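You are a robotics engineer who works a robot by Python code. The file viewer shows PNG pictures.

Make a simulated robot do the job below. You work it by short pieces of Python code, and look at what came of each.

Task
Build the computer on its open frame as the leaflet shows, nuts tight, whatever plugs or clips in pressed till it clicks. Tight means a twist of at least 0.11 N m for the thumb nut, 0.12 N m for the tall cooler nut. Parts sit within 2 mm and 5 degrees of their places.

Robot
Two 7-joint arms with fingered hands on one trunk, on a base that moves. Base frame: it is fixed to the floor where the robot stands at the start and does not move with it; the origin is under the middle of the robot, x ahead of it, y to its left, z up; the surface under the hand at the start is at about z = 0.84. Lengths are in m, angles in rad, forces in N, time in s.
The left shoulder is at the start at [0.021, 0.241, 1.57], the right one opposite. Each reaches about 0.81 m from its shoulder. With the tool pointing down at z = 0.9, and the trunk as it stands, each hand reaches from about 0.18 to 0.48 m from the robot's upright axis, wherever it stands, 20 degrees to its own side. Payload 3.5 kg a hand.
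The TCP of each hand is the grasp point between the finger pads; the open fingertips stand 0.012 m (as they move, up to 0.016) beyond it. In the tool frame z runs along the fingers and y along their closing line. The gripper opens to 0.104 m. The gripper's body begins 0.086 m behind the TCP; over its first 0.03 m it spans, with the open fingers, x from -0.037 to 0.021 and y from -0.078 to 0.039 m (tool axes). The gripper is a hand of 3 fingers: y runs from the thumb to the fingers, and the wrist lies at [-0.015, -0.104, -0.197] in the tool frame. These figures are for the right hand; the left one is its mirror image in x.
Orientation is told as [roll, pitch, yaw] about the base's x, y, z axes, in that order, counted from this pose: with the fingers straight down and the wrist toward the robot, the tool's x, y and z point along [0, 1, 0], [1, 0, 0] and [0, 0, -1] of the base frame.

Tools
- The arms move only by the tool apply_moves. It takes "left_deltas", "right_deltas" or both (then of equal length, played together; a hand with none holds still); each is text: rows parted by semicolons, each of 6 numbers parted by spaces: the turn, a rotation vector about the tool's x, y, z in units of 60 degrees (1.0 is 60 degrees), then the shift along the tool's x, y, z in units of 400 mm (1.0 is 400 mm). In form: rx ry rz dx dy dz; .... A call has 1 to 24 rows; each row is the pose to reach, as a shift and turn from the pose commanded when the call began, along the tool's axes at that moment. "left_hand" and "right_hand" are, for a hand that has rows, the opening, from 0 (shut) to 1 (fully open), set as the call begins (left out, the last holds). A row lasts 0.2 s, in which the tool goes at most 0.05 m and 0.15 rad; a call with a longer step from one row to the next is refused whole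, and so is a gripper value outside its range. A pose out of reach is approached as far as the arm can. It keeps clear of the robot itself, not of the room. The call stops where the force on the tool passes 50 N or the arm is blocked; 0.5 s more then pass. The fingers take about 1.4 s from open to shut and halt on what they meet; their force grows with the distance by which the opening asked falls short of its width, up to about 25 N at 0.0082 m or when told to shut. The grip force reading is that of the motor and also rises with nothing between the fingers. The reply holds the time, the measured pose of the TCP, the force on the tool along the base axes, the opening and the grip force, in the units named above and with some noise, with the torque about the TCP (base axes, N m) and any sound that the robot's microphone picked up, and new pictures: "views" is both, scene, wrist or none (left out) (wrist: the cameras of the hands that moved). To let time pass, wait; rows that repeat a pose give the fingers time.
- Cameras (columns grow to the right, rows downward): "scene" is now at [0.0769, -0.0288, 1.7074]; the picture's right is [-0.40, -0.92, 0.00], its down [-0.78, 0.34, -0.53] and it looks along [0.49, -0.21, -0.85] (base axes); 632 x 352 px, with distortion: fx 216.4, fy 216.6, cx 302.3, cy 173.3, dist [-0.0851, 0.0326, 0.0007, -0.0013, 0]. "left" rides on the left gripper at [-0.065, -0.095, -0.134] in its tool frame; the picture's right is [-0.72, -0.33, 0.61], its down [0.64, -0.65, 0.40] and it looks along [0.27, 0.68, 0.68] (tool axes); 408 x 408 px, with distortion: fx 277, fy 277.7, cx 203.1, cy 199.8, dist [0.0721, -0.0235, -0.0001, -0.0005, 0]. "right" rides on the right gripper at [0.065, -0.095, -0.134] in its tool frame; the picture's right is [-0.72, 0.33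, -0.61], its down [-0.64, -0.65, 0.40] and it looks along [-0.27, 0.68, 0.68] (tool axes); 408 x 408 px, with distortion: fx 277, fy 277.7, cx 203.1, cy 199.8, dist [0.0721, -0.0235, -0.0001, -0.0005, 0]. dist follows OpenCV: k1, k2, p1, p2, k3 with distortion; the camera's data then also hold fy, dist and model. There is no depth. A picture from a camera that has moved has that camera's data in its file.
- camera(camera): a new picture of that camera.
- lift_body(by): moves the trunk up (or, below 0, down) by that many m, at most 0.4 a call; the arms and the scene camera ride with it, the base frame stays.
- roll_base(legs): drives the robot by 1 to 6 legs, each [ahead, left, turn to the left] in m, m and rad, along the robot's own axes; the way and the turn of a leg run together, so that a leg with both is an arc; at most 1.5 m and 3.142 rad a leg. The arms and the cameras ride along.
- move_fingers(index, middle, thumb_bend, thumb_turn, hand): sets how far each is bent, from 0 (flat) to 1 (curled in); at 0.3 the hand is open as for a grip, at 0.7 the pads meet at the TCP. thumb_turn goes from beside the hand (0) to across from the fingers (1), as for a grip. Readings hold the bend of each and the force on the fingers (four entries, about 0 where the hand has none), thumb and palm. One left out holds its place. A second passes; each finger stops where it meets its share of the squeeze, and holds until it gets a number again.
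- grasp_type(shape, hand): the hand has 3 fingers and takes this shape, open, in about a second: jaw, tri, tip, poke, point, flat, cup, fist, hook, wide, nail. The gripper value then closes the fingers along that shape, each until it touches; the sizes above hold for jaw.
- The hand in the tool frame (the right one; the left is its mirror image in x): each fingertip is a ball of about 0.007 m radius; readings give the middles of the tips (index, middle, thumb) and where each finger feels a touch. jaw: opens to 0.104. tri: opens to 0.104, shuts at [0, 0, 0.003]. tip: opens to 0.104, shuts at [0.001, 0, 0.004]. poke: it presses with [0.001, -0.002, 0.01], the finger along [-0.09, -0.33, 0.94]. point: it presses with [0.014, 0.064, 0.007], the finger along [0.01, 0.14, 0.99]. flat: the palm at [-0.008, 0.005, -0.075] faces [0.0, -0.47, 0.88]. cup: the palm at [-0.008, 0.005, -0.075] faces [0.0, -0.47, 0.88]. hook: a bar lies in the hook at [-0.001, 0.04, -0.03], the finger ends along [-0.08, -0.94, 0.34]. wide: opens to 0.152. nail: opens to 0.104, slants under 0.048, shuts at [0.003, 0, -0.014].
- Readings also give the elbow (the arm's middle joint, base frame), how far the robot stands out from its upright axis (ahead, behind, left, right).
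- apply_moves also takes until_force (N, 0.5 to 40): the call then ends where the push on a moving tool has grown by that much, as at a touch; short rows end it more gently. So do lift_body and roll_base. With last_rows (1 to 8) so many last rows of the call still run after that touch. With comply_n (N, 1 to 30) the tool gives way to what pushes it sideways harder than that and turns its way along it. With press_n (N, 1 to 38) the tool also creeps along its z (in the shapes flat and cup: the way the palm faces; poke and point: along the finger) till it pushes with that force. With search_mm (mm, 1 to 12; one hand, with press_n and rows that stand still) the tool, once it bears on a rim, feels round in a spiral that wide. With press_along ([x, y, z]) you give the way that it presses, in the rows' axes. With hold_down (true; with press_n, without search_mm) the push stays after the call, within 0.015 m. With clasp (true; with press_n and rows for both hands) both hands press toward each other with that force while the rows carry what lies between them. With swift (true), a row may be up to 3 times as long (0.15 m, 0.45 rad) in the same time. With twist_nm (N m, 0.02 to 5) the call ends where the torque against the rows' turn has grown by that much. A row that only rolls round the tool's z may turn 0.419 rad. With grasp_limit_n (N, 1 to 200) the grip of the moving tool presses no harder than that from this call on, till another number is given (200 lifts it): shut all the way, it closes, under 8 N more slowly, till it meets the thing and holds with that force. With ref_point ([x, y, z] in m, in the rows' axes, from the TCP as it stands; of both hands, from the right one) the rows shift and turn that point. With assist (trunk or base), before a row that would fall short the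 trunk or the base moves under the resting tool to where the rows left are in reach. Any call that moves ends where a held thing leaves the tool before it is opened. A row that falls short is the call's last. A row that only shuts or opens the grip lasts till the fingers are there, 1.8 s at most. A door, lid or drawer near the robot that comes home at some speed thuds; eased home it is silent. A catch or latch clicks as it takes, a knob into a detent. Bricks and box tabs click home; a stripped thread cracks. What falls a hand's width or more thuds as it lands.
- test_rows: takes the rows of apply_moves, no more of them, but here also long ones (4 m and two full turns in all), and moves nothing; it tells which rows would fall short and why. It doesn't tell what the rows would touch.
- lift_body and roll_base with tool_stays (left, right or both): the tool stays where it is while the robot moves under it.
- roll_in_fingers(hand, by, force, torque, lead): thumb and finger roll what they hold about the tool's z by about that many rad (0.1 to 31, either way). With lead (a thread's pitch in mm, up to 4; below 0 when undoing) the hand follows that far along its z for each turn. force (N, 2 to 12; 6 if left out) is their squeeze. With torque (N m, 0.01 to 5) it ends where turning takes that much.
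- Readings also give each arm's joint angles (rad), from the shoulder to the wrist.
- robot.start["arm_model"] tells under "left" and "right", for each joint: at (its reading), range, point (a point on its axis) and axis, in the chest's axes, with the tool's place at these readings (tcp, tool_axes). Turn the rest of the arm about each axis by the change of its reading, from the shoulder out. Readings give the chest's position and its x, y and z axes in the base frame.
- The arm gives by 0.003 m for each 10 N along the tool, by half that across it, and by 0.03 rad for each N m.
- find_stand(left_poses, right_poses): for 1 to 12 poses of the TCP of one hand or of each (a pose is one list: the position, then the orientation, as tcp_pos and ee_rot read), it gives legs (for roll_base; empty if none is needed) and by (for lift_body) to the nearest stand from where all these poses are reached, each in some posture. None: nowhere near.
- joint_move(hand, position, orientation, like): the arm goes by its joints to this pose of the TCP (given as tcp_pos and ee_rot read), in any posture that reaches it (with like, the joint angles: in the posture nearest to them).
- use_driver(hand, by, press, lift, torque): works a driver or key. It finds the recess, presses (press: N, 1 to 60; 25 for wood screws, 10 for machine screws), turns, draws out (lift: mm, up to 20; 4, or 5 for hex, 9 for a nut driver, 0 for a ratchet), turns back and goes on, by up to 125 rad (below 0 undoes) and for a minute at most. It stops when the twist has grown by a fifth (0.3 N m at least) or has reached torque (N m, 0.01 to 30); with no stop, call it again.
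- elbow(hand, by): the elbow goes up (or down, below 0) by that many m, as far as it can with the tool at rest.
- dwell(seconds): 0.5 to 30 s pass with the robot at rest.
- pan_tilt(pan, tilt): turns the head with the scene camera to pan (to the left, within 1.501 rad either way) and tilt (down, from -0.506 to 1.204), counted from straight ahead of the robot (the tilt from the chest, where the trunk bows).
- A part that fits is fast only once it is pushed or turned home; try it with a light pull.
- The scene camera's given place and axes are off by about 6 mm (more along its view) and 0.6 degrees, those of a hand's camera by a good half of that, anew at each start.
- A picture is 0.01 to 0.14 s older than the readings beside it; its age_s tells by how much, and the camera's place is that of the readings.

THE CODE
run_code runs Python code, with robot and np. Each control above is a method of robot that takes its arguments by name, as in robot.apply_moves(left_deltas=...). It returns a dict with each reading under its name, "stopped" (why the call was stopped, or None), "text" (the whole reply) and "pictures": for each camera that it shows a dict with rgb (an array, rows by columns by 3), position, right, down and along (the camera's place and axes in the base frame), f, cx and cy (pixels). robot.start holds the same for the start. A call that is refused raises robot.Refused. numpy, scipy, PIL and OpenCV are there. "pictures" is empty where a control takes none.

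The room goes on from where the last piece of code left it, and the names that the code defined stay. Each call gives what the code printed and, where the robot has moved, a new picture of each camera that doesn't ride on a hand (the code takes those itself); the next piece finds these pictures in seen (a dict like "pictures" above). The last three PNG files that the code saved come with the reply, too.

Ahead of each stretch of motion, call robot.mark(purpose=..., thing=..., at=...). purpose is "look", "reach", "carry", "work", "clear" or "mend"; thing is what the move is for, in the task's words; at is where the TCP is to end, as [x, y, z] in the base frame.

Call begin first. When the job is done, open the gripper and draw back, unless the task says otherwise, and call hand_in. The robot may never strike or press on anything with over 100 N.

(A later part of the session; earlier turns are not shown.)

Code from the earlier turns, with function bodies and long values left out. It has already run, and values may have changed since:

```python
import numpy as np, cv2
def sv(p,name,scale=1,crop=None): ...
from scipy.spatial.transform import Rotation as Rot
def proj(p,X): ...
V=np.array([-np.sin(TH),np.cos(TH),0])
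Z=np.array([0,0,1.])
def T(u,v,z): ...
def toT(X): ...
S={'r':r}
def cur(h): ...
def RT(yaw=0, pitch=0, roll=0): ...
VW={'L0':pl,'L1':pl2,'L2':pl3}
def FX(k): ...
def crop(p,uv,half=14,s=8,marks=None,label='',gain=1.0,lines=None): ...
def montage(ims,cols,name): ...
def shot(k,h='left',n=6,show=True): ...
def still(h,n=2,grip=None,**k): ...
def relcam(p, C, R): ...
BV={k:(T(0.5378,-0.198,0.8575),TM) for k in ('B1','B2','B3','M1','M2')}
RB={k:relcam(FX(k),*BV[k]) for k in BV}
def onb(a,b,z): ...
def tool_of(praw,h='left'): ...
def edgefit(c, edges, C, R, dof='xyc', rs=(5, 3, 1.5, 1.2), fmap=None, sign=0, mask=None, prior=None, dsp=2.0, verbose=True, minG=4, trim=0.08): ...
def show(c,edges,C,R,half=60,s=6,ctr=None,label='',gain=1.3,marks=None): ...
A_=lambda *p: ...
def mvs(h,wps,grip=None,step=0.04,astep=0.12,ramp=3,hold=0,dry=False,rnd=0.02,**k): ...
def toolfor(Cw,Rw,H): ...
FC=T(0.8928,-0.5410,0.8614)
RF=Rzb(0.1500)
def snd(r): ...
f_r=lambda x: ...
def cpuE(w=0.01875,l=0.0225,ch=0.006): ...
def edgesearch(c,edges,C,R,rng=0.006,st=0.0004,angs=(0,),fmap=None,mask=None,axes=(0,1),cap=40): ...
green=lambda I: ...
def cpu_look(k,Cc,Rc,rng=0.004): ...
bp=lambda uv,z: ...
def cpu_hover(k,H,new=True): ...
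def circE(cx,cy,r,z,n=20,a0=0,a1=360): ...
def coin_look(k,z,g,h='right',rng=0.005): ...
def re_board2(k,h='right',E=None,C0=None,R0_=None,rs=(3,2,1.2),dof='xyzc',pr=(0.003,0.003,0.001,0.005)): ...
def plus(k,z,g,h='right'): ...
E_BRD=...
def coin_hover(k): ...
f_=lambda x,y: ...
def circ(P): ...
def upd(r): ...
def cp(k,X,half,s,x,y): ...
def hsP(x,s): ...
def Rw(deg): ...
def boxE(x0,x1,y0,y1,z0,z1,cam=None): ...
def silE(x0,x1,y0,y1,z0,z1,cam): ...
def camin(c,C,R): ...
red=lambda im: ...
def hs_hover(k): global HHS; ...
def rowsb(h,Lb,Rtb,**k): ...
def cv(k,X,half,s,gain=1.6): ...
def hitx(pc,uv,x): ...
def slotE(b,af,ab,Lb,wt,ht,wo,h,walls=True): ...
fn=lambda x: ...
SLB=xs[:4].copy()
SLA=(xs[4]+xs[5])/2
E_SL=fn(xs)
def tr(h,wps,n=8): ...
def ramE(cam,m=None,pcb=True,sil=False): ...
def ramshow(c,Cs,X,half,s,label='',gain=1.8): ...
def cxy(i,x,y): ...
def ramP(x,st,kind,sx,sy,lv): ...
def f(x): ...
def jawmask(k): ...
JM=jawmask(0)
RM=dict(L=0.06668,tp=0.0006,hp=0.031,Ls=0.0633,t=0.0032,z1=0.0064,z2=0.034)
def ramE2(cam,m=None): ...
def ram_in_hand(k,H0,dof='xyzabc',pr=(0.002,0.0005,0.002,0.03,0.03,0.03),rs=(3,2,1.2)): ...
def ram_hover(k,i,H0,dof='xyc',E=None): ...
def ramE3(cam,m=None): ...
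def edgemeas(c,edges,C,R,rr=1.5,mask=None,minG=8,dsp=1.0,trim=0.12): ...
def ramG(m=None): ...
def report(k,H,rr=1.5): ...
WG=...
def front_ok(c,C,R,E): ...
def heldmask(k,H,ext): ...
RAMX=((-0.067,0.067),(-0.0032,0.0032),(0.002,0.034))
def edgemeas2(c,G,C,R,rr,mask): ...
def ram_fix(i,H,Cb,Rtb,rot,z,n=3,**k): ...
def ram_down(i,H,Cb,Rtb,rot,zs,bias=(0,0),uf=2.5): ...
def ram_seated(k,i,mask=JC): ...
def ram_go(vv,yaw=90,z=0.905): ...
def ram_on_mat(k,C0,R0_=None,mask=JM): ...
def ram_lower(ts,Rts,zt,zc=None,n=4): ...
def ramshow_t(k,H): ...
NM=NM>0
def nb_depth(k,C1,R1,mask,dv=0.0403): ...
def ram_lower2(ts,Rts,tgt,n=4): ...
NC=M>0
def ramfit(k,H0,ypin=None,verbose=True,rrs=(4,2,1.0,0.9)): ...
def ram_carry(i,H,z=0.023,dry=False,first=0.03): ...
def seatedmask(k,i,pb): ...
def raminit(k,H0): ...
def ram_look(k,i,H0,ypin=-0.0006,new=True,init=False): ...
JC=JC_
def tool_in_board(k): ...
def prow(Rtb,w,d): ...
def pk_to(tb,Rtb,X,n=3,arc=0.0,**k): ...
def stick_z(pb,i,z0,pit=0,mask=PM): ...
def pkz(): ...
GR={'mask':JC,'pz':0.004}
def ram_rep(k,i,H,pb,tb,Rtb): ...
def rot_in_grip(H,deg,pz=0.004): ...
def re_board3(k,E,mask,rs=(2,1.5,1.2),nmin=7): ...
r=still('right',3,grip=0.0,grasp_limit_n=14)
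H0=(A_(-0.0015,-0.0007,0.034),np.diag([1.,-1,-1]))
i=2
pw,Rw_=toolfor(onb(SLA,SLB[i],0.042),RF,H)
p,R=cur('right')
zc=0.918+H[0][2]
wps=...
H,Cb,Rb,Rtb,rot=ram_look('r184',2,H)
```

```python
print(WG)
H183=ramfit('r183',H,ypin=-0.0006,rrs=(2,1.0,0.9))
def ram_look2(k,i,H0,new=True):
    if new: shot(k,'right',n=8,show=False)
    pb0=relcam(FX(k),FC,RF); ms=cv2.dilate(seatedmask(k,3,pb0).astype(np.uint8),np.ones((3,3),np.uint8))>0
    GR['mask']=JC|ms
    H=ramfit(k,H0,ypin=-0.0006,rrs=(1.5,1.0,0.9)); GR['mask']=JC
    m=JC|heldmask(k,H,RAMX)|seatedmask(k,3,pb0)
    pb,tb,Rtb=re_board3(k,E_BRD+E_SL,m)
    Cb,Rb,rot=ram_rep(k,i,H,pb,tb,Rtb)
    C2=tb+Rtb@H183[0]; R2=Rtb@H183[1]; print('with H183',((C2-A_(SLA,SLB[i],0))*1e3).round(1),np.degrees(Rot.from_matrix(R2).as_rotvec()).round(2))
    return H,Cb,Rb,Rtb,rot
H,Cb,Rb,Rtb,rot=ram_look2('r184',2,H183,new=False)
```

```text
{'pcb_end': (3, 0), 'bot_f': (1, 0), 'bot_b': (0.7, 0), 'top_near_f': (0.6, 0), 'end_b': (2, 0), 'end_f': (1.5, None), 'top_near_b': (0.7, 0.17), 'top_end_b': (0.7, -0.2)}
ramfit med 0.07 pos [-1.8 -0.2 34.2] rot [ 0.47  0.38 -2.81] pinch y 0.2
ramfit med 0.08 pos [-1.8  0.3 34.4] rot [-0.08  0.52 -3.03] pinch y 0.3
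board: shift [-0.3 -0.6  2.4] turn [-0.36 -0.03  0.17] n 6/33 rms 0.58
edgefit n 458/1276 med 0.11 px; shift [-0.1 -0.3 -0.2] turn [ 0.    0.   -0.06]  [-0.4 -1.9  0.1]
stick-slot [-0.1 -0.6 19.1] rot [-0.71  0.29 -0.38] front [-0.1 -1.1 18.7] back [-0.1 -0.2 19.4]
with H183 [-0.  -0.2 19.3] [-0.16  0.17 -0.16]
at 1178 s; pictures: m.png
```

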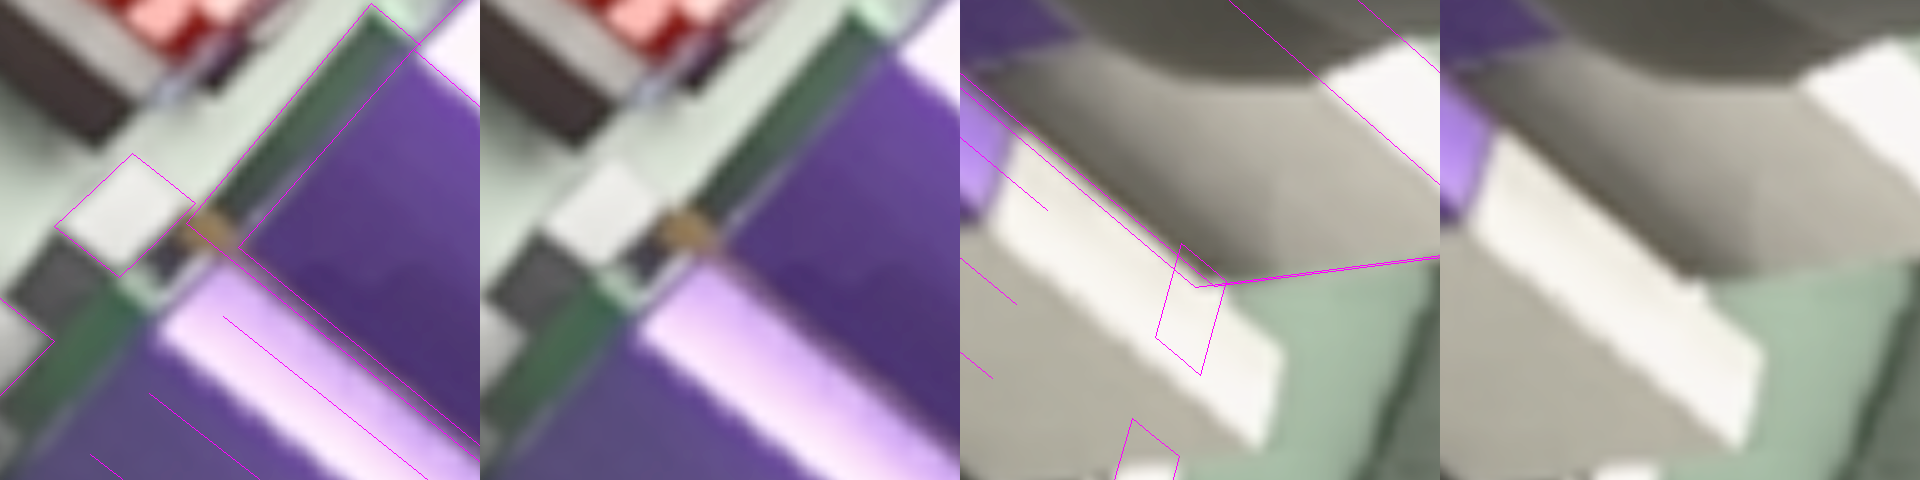

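```python
rowsb('right',[(-0.1,0.15,-2),(-0.1,0.15,-4),(-0.1,0.15,-6)],Rtb,until_force=2.5)
H,Cb,Rb,Rtb,rot=ram_look2('r185',2,H183)
```

```text
right T [ 0.8572 -0.4908  0.9099] F [ 0.5 -0.7  0.1] w 0.0013 gf 13.7 | stop: stopped in row 3 (right hand): the force on the tool changed by as much as was asked; the commanded pose now lies on the row's line, as far along as the tool got | right joints allow a turn about the tool's z of: [2.967, -1.396] / stopped in row 3 (right hand): the force on the tool changed by as much as was asked; the commanded pose now lies on the row's line, as far along as the tool got
ramfit med 0.04 pos [-1.8  0.1 34.2] rot [ 0.05  0.34 -2.92] pinch y 0.2
board: shift [ 3.5 -4.3 -1.4] turn [-0.22  0.4  -0.06] n 9/33 rms 0.49
edgefit n 370/1271 med 0.24 px; shift [0.2 0.2 1. ] turn [0.  0.  0.1]  [ 2.5 -4.8 -0.5]
stick-slot [-0.8  1.8 15.5] rot [-0.31 -0.47 -0.31] front [-0.8  1.4 16. ] back [-0.8  2.1 14.9]
with H183 [-0.8  2.  15.5] [ 0.1  -0.43 -0.19]
at 1180 s; pictures: scene, m.png
```

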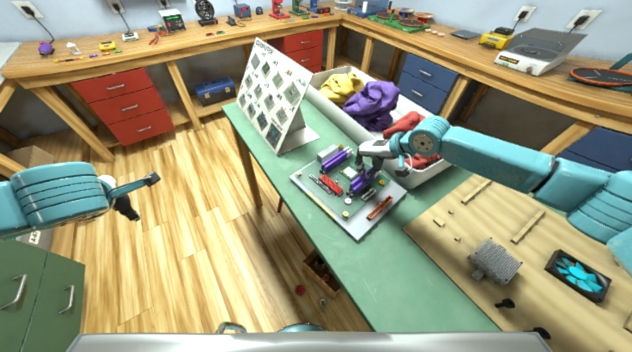

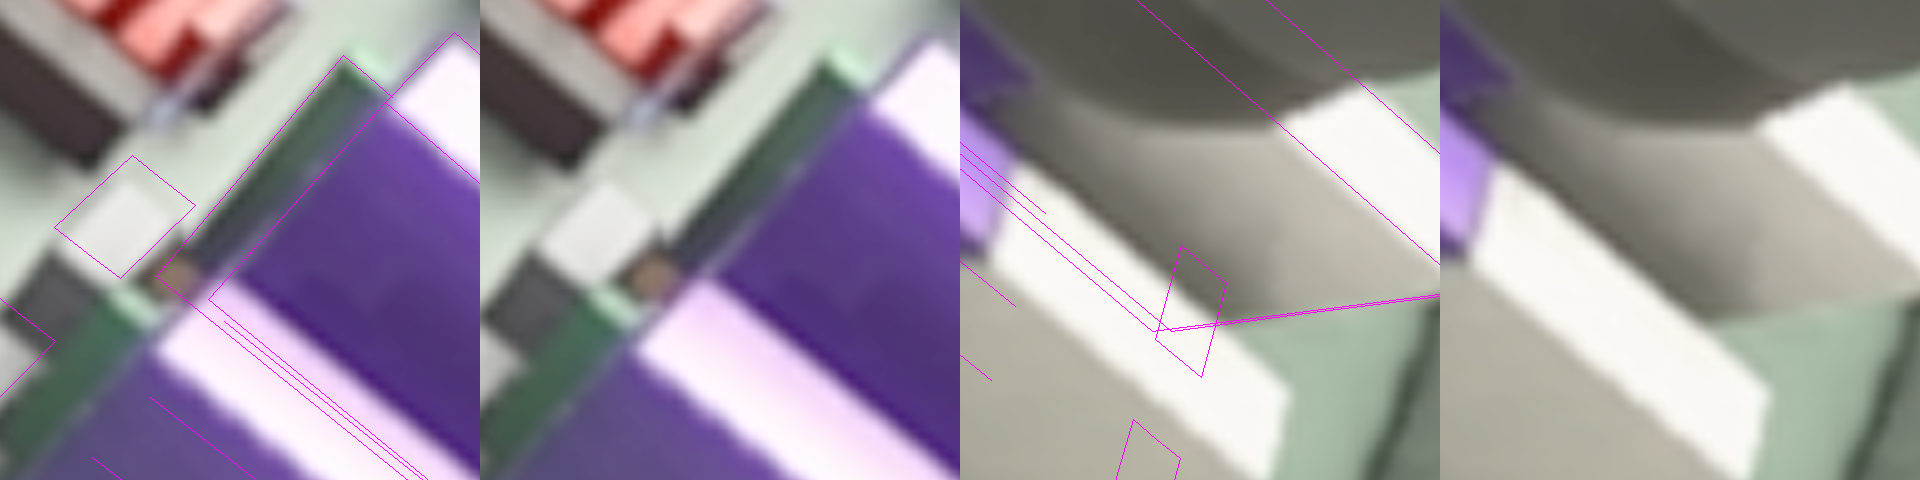

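```python
k='r185'; pb0=relcam(FX(k),FC,RF); m=JC|heldmask(k,H,RAMX)|seatedmask(k,3,pb0)
pb,tb,Rtb=re_board3(k,E_BRD+E_SL,m,nmin=20)
Cb,Rb,rot=ram_rep(k,2,H183,pb,tb,Rtb)
print([l for l in S['r']['text'].split('\n') if l.startswith('right_') and any(s in l for s in('finger','touch','width','force','torque'))])
print('thumb',((tb+Rtb@A_(-0.0003,-0.0097,0.0028))*1e3).round(1))
```

```text
board: shift [ 3.5 -4.3 -1.4] turn [-0.22  0.4  -0.06] n 9/33 rms 0.49
edgefit n 486/1293 med 0.10 px; shift [-0.1  0.2  0.1] turn [ 0.    0.   -0.06]  [ 2.  -2.6  0.4]
stick-slot [-0.4 -0.2 14.8] rot [-0.06  0.   -0.09] front [-0.4 -0.3 14.8] back [-0.4 -0.1 14.8]
['right_wrist_force: [0.2, -0.8, 0.1]', 'right_ft_torque: [-0.02, 0.0, 0.0]', 'right_gripper_width: 0.0013', 'right_finger_force: 13.7', 'right_finger forces: [8.4, 6.2, 0.0, 0.1, 15.4, 0.1]', 'right_fingertips: [[0.006, 0.0075, 0.0046], [-0.0101, 0.0064, 0.0041], [0.001, -0.0089, 0.0025]]', 'right_touch: [[0.0054, 0.0031, 0.0034], [-0.0101, 0.0029, 0.0044], [0.0012, -0.0054, 0.0044]]']
thumb [-30.2  65.1  46. ]
at 1180 s; pictures: m.png
```

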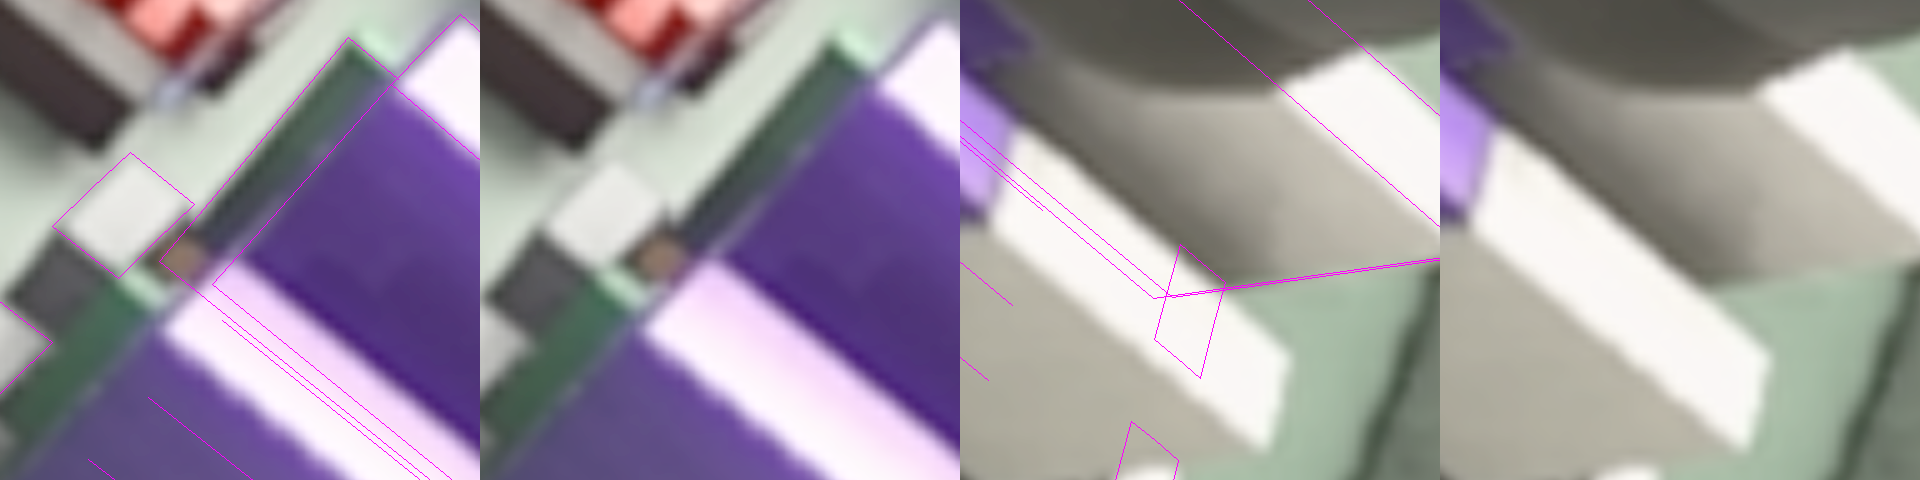

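```python
def ram_look3(k,i,H0):
    shot(k,'right',n=8,show=False)
    pb0=relcam(FX(k),FC,RF); ms=cv2.dilate(seatedmask(k,3,pb0).astype(np.uint8),np.ones((3,3),np.uint8))>0
    GR['mask']=JC|ms
    H=ramfit(k,H0,ypin=-0.0006,rrs=(2.5,1.5,1.0,0.9)); GR['mask']=JC
    m=JC|heldmask(k,H,RAMX)|seatedmask(k,3,pb0)
    pb,tb,Rtb=re_board3(k,E_BRD+E_SL,m,nmin=20)
    Cb,Rb,rot=ram_rep(k,i,H,pb,tb,Rtb)
    print('thumb',((tb+Rtb@A_(-0.0003,-0.0097,0.0028))*1e3).round(1))
    return H,Cb,Rb,Rtb,rot
rowsb('right',[(0.25,0.1,-1),(0.25,0.1,-2.5),(0.25,0.1,-4)],Rtb,until_force=2.5)
H,Cb,Rb,Rtb,rot=ram_look3('r186',2,H183)
print([l for l in S['r']['text'].split('\n') if l.startswith('right_') and any(s in l for s in('finger','touch','width','force','torque'))])
```

```text
right T [ 0.8572 -0.4908  0.9099] F [-0.3 -1.  -0.1] w 0.0013 gf 13.8 | stop: stopped in row 3 (right hand): the force on the tool changed by as much as was asked; the commanded pose now lies on the row's line, as far along as the tool got | right joints allow a turn about the tool's z of: [2.967, -1.396] / stopped in row 3 (right hand): the force on the tool changed by as much as was asked; the commanded pose now lies on the row's line, as far along as the tool got
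ramfit med 0.06 pos [-1.8  0.2 34.1] rot [-0.11  0.32 -2.96] pinch y 0.2
board: shift [ 2.5 -2.6  0.2] turn [-0.06  0.07  0.01] n 5/33 rms 0.20
edgefit n 483/1293 med 0.11 px; shift [-0.1  0.2  0.1] turn [ 0.    0.   -0.06]  [ 2.  -2.6  0.4]
stick-slot [-0.4 -0.5 14.8] rot [-0.63 -0.07 -0.24] front [-0.4 -0.8 14.9] back [-0.4 -0.2 14.7]
thumb [-30.2  65.1  46. ]
['right_wrist_force: [-0.6, -0.8, -0.1]', 'right_ft_torque: [0.04, -0.02, 0.0]', 'right_gripper_width: 0.0013', 'right_finger_force: 13.8', 'right_finger forces: [8.4, 6.2, 0.0, 0.1, 15.4, 0.0]', 'right_fingertips: [[0.006, 0.0075, 0.0046], [-0.0101, 0.0064, 0.0041], [0.001, -0.0089, 0.0025]]', 'right_touch: [[0.0071, 0.0028, 0.0036], [-0.0105, 0.0017, 0.0033], [0.0004, -0.0049, 0.0036]]']
at 1181 s; pictures: scene, m.png
```

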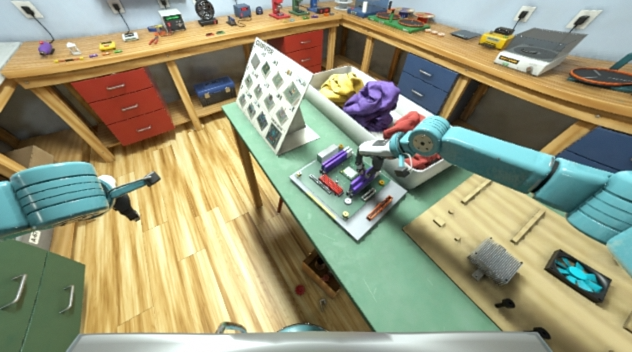

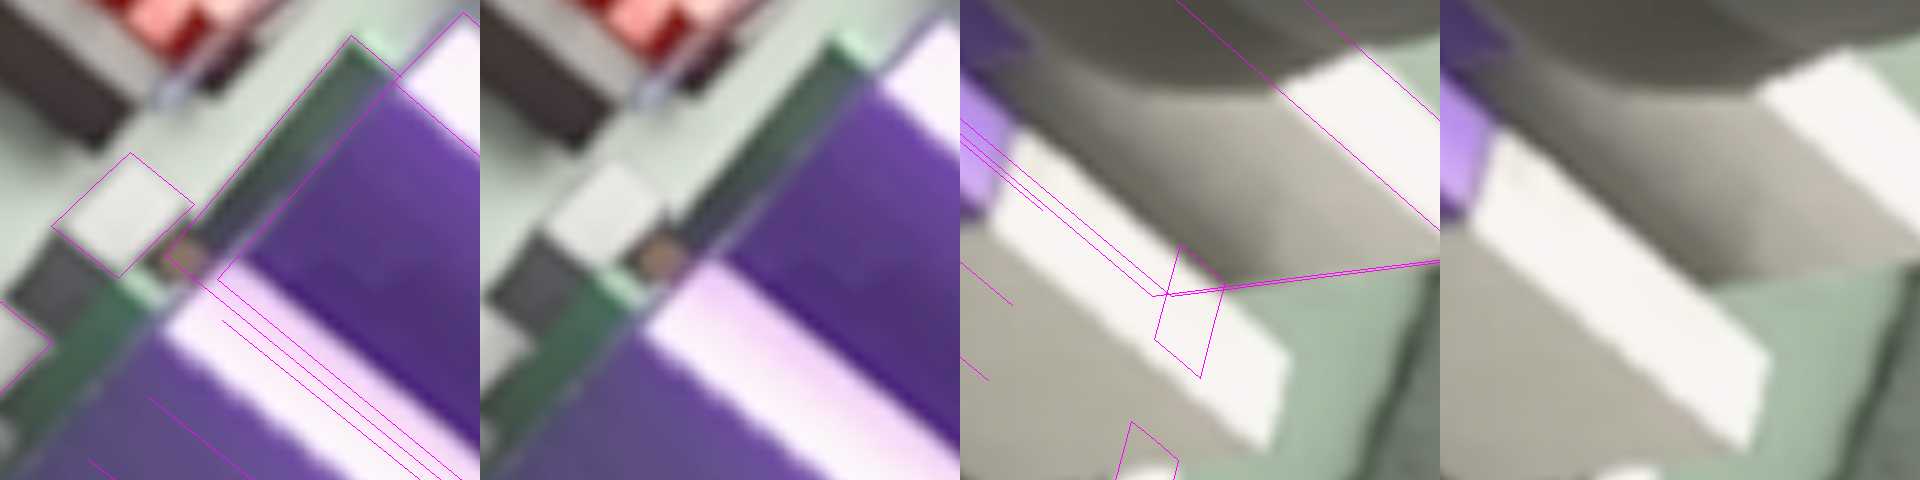

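```python
r=still('right',3,grip=0.09)
print([l for l in S['r']['text'].split('\n') if l.startswith('right_') and any(s in l for s in('finger','touch','width','force','torque'))])
k='r187'; shot(k,'right',n=8,show=False); sv(VW[k],'l.png',3)
pb0=relcam(FX(k),FC,RF); m=JC|JM|seatedmask(k,2,pb0)|seatedmask(k,3,pb0)
pb,tb,Rtb=re_board3(k,E_BRD+E_SL,m,nmin=20)
Gv=[g[1:] for g in ramG() if g[0] in('pcb_end','top_near_f','top_far_f','end_b','top_near_b','top_end_b','end_f')]
ms=JC|seatedmask(k,3,pb)
for z0 in (0.003,0.007):
    C3,R3=edgefit(pb,Gv,A_(SLA,SLB[2],z0),np.eye(3),'zab',rs=(4,2,1.5,1.0),mask=JC,minG=8,prior=[0.003,0.05,0.05]); print('front z %.1f back z %.1f'%tuple((C3+R3@A_(s*RM['L'],0,0))[2]*1e3 for s in(1,-1)),'top mid',((C3+R3@A_(0,0,0.034)-A_(SLA,SLB[2],0))*1e3).round(1))
show(pb,[(C3+R3@A,C3+R3@B) for A,B in Gv],np.zeros(3),np.eye(3),110,7,ctr=(SLA,SLB[2],0.03),gain=1.6).save('m.png')
```

```text
right T [ 0.8559 -0.4918  0.9088] F [-0.7  0.3  1.2] w 0.0089 gf 0.1 | stop: None | right joints allow a turn about the tool's z of: [2.967, -1.396]
['right_wrist_force: [-0.6, 0.5, 1.2]', 'right_mean force: [0.04, -0.31, 0.55]', 'right_ft_torque: [0.01, 0.0, -0.01]', 'right_gripper_width: 0.0089', 'right_finger_force: 0.1', 'right_finger forces: [0.1, 0.0, 0.0, 0.1, 0.2, 0.1]', 'right_fingertips: [[0.0065, 0.012, 0.0039], [-0.0105, 0.0113, 0.0045], [0.0001, -0.0135, 0.0027]]']
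board: shift [ 2.5 -1.7  0.4] turn [-0.04  0.01 -0.02] n 5/33 rms 0.30
edgefit n 373/1275 med 0.18 px; shift [ 0.2 -0.9 -1.3] turn [0.   0.   0.16]  [ 2.7 -4.5 -1. ]
edgefit n 99/119 med 0.20 px; shift [0.  0.  2.9] turn [-2.9  -0.65  0.  ] per edge [0.5, -0.0, 0.1, -0.0, -0.2, -0.0, 0.1]
front z 6.7 back z 5.2 top mid [-0.4  1.7 39.9]
edgefit n 92/124 med 0.19 px; shift [  0.   0. -17.] turn [23.09  0.49  0.  ] per edge [0.1, -0.0, 0.1, -0.7, -0.3, None, None]
front z -10.5 back z -9.4 top mid [  0.3 -13.3  21.3]
at 1183 s; pictures: scene, l.png, m.png
```

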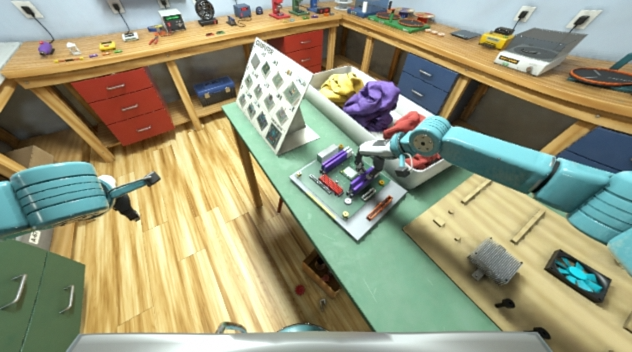

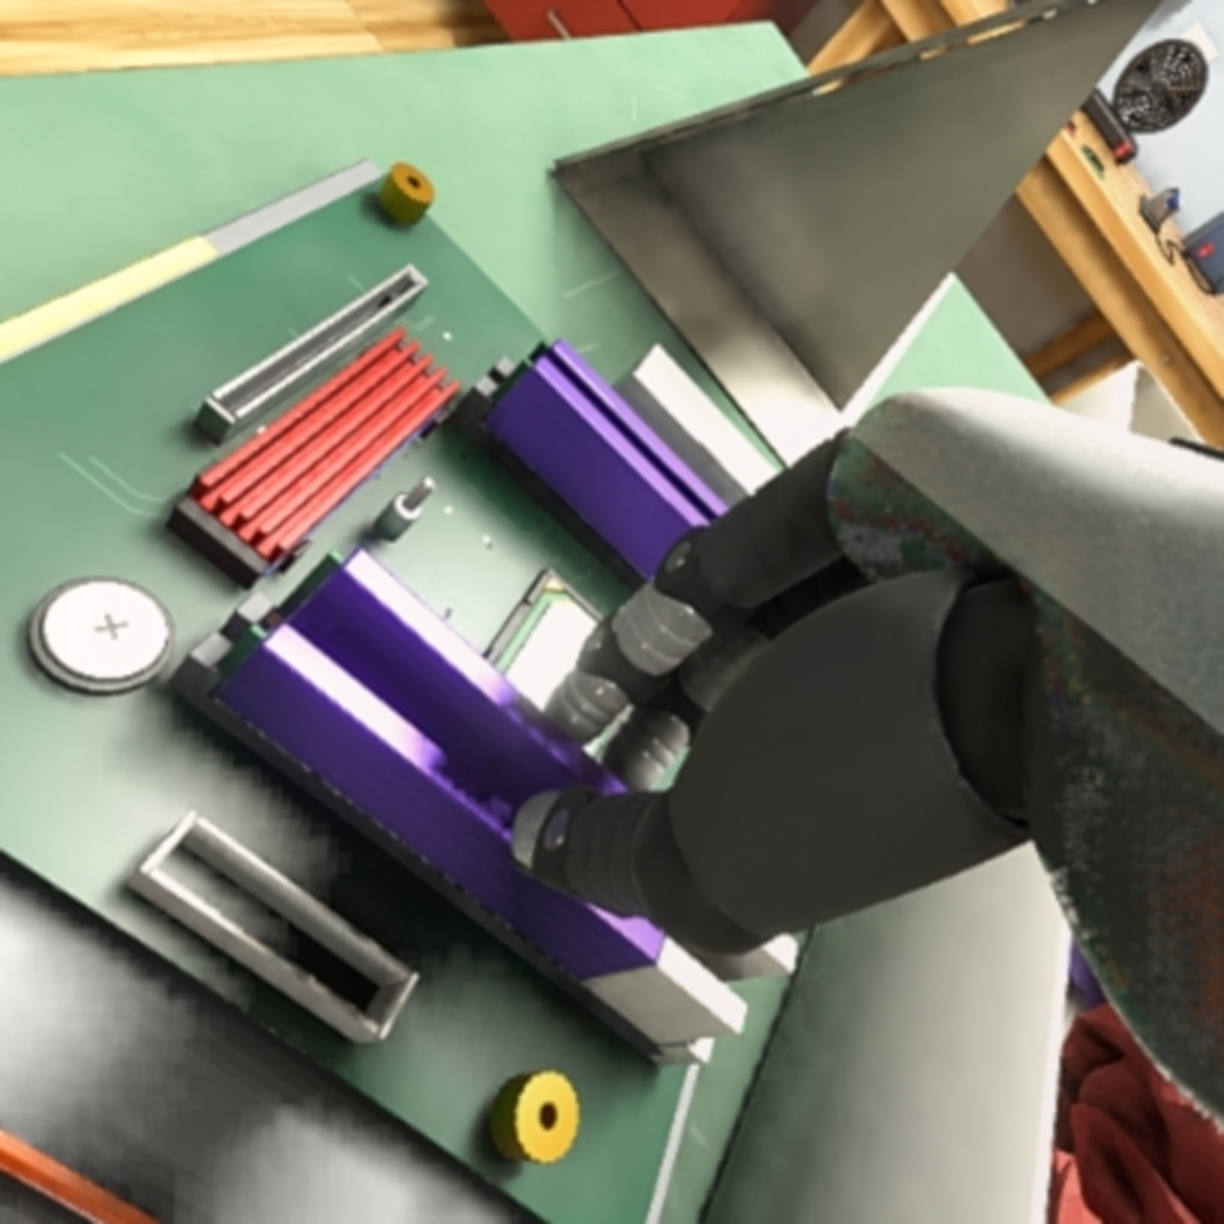

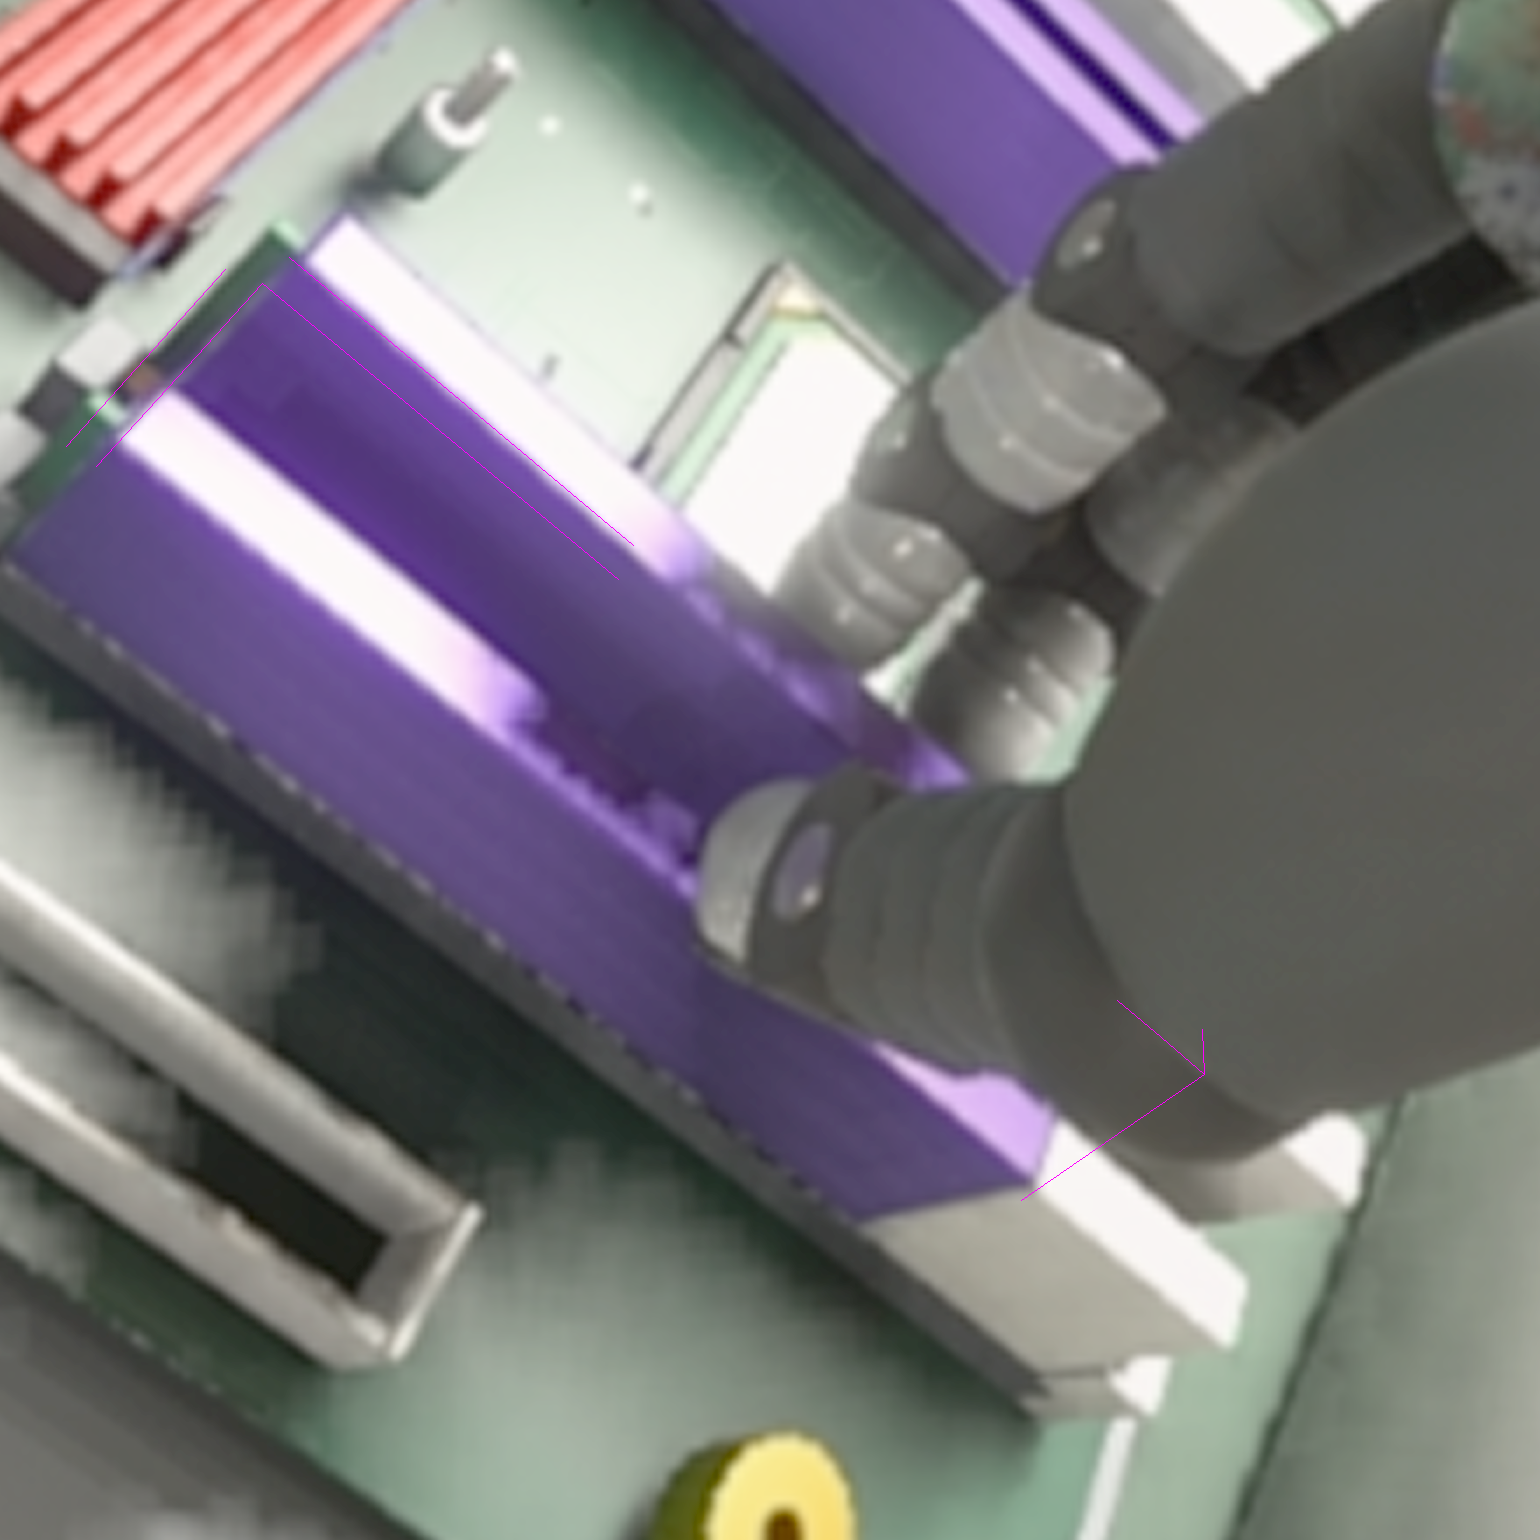

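```python
k='r187'
m=JC|JM|heldmask('r186',H,RAMX)|seatedmask(k,3,pb0); m=cv2.dilate(m.astype(np.uint8),np.ones((3,3),np.uint8))>0
c=FX(k); C,R=edgesearch(c,front_ok(c,FC,RF,E_BRD+E_SL),FC+RF@A_(0.002,-0.002,0.0003),RF,rng=0.003,st=0.0004,mask=m)
C,R=edgefit(c,front_ok(c,C,R,E_BRD+E_SL),C,R,'xyzc',rs=(1.5,1.2),mask=m,prior=[0.002,0.002,0.0003,0.002],minG=10)
print((RF.T@(C-FC)*1e3).round(1)); BV[k]=(C,R); RB[k]=pb=relcam(c,C,R); pt,Rt=tool_of(VW[k],'right'); tb=R.T@(pt-C); Rtb=R.T@Rt; print(tb*1e3)
ims=[]
for kk in('r186','r187'):
    for X in ((0.033,SLB[2],0.03),(-0.093,SLB[2],0.035)):
        ims.append(show(RB[kk],E_SL,np.zeros(3),np.eye(3),36,12,ctr=X,gain=1.8))
montage(ims,2,'m.png')
```

```text
edgefit n 366/1275 med 0.18 px; shift [ 0.2 -0.7 -1.3] turn [0.   0.   0.11] per edge [0.1, 0.0, -0.2, 0.3, -0.0, 1.0, 0.1, None, None, None, None, None, None, None, None, None, None, None, None, 0.2, 0.7, 0.5, 0.5, 0.3, 0.5, -0.4, -0.6, -0.6, -0.6, -0.4, -0.0, -0.7, 0.7, None, None, -0.1, 1.3, 0.1, -1.1, None, None, None, -0.8, None, None, None, None, None, None, None, None, None, None, None, None, -0.1, -0.7, 0.2, 0.4, None, None, None, None, None, None, None, None, None, None, None, None, -0.1, -0.7, 0.4, 0.5, None, None, None, None, None, None, None, None, None, None, 0.6, 0.6, 1.0, 0.1, None, None, None, None, None, None, None, None, None, None, None, None, None, None, 0.2, -0.4, -0.0, 0.3, None, None, None, None, None, None, None, None, None, None, None, None]
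[ 2.8 -4.5 -1. ]
[-30.5552  59.2156  50.541 ]
at 1183 s; pictures: m.png
```

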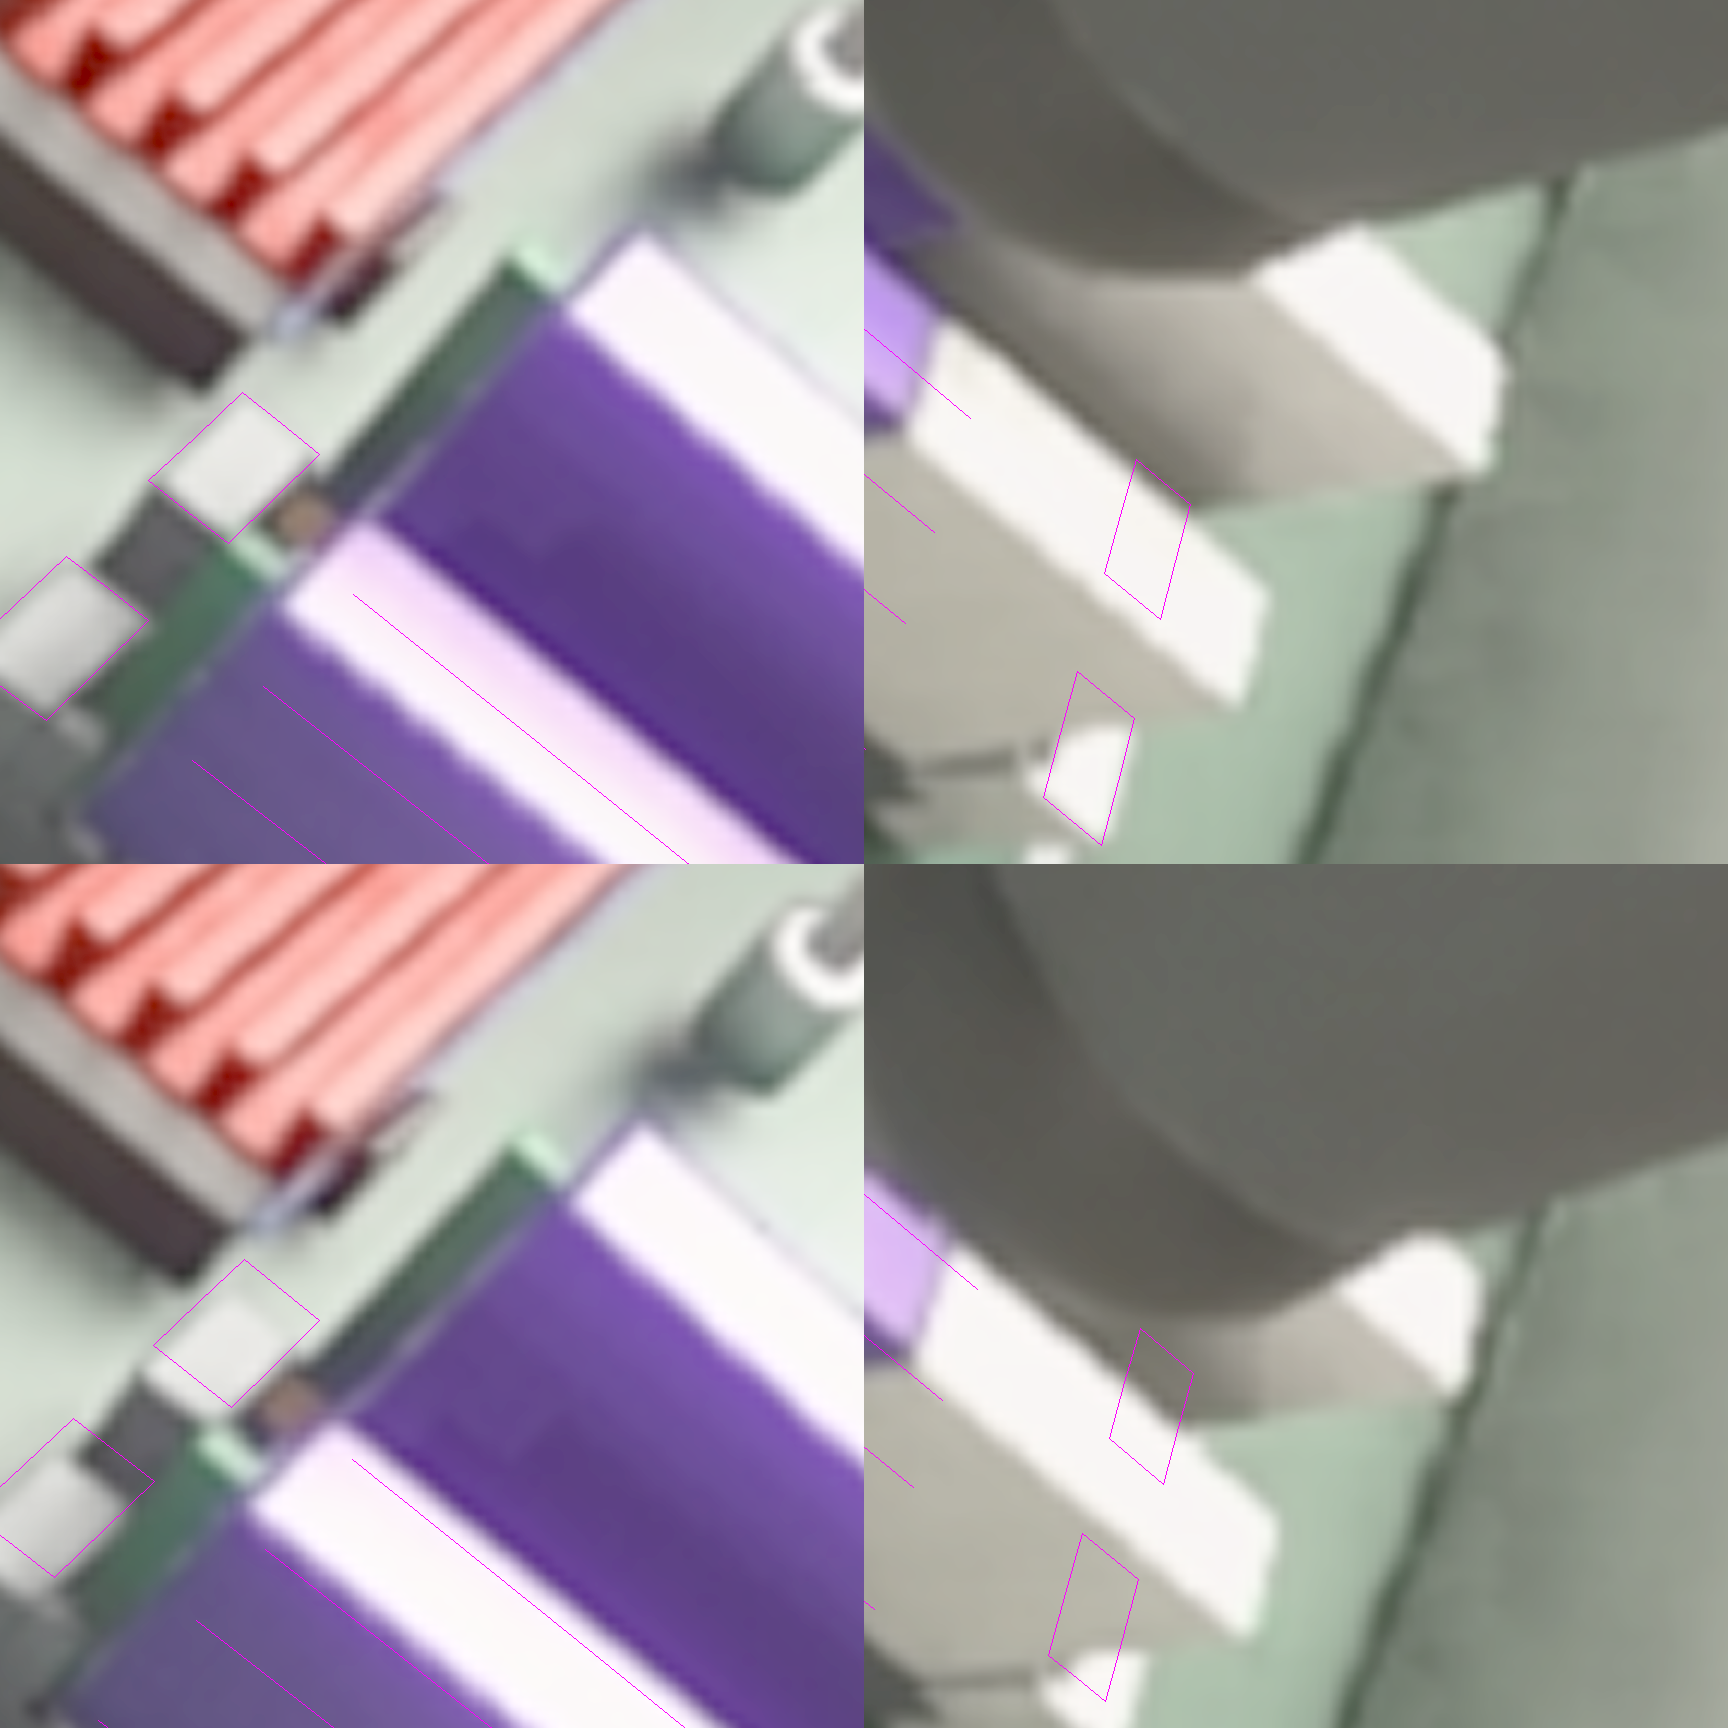

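```python
ims=[]
for X in (A_(0.035,SLB[2],0.015),A_(-0.0963,SLB[2],0.015)):
    L=[]
    for kk,pb_ in RB.items():
        if not kk.startswith('r') or not kk[1:].isdigit() or int(kk[1:])>168 or int(kk[1:])<87: continue
        d=X-pb_['position']
        if d@pb_['along']<0.05: continue
        uv=proj(pb_,X)
        if not(15<uv[0]<393 and 15<uv[1]<393): continue
        if (JC|JM|NC|NM)[int(uv[1]),int(uv[0])]: continue
        L.append((np.linalg.norm(d),kk))
    L.sort(); print([(round(d,3),kk) for d,kk in L])
    for d,kk in L[:8]:
        ims.append(crop(RB[kk],proj(RB[kk],X),14,16,gain=1.0,label=kk))
montage(ims,4,'m.png')
```

```text
[(np.float64(0.127), 'r111'), (np.float64(0.129), 'r109'), (np.float64(0.129), 'r110'), (np.float64(0.131), 'r108'), (np.float64(0.153), 'r112'), (np.float64(0.184), 'r95'), (np.float64(0.195), 'r168'), (np.float64(0.199), 'r167')]
[(np.float64(0.269), 'r122'), (np.float64(0.269), 'r121'), (np.float64(0.277), 'r95'), (np.float64(0.282), 'r125')]
at 1183 s; pictures: m.png
```

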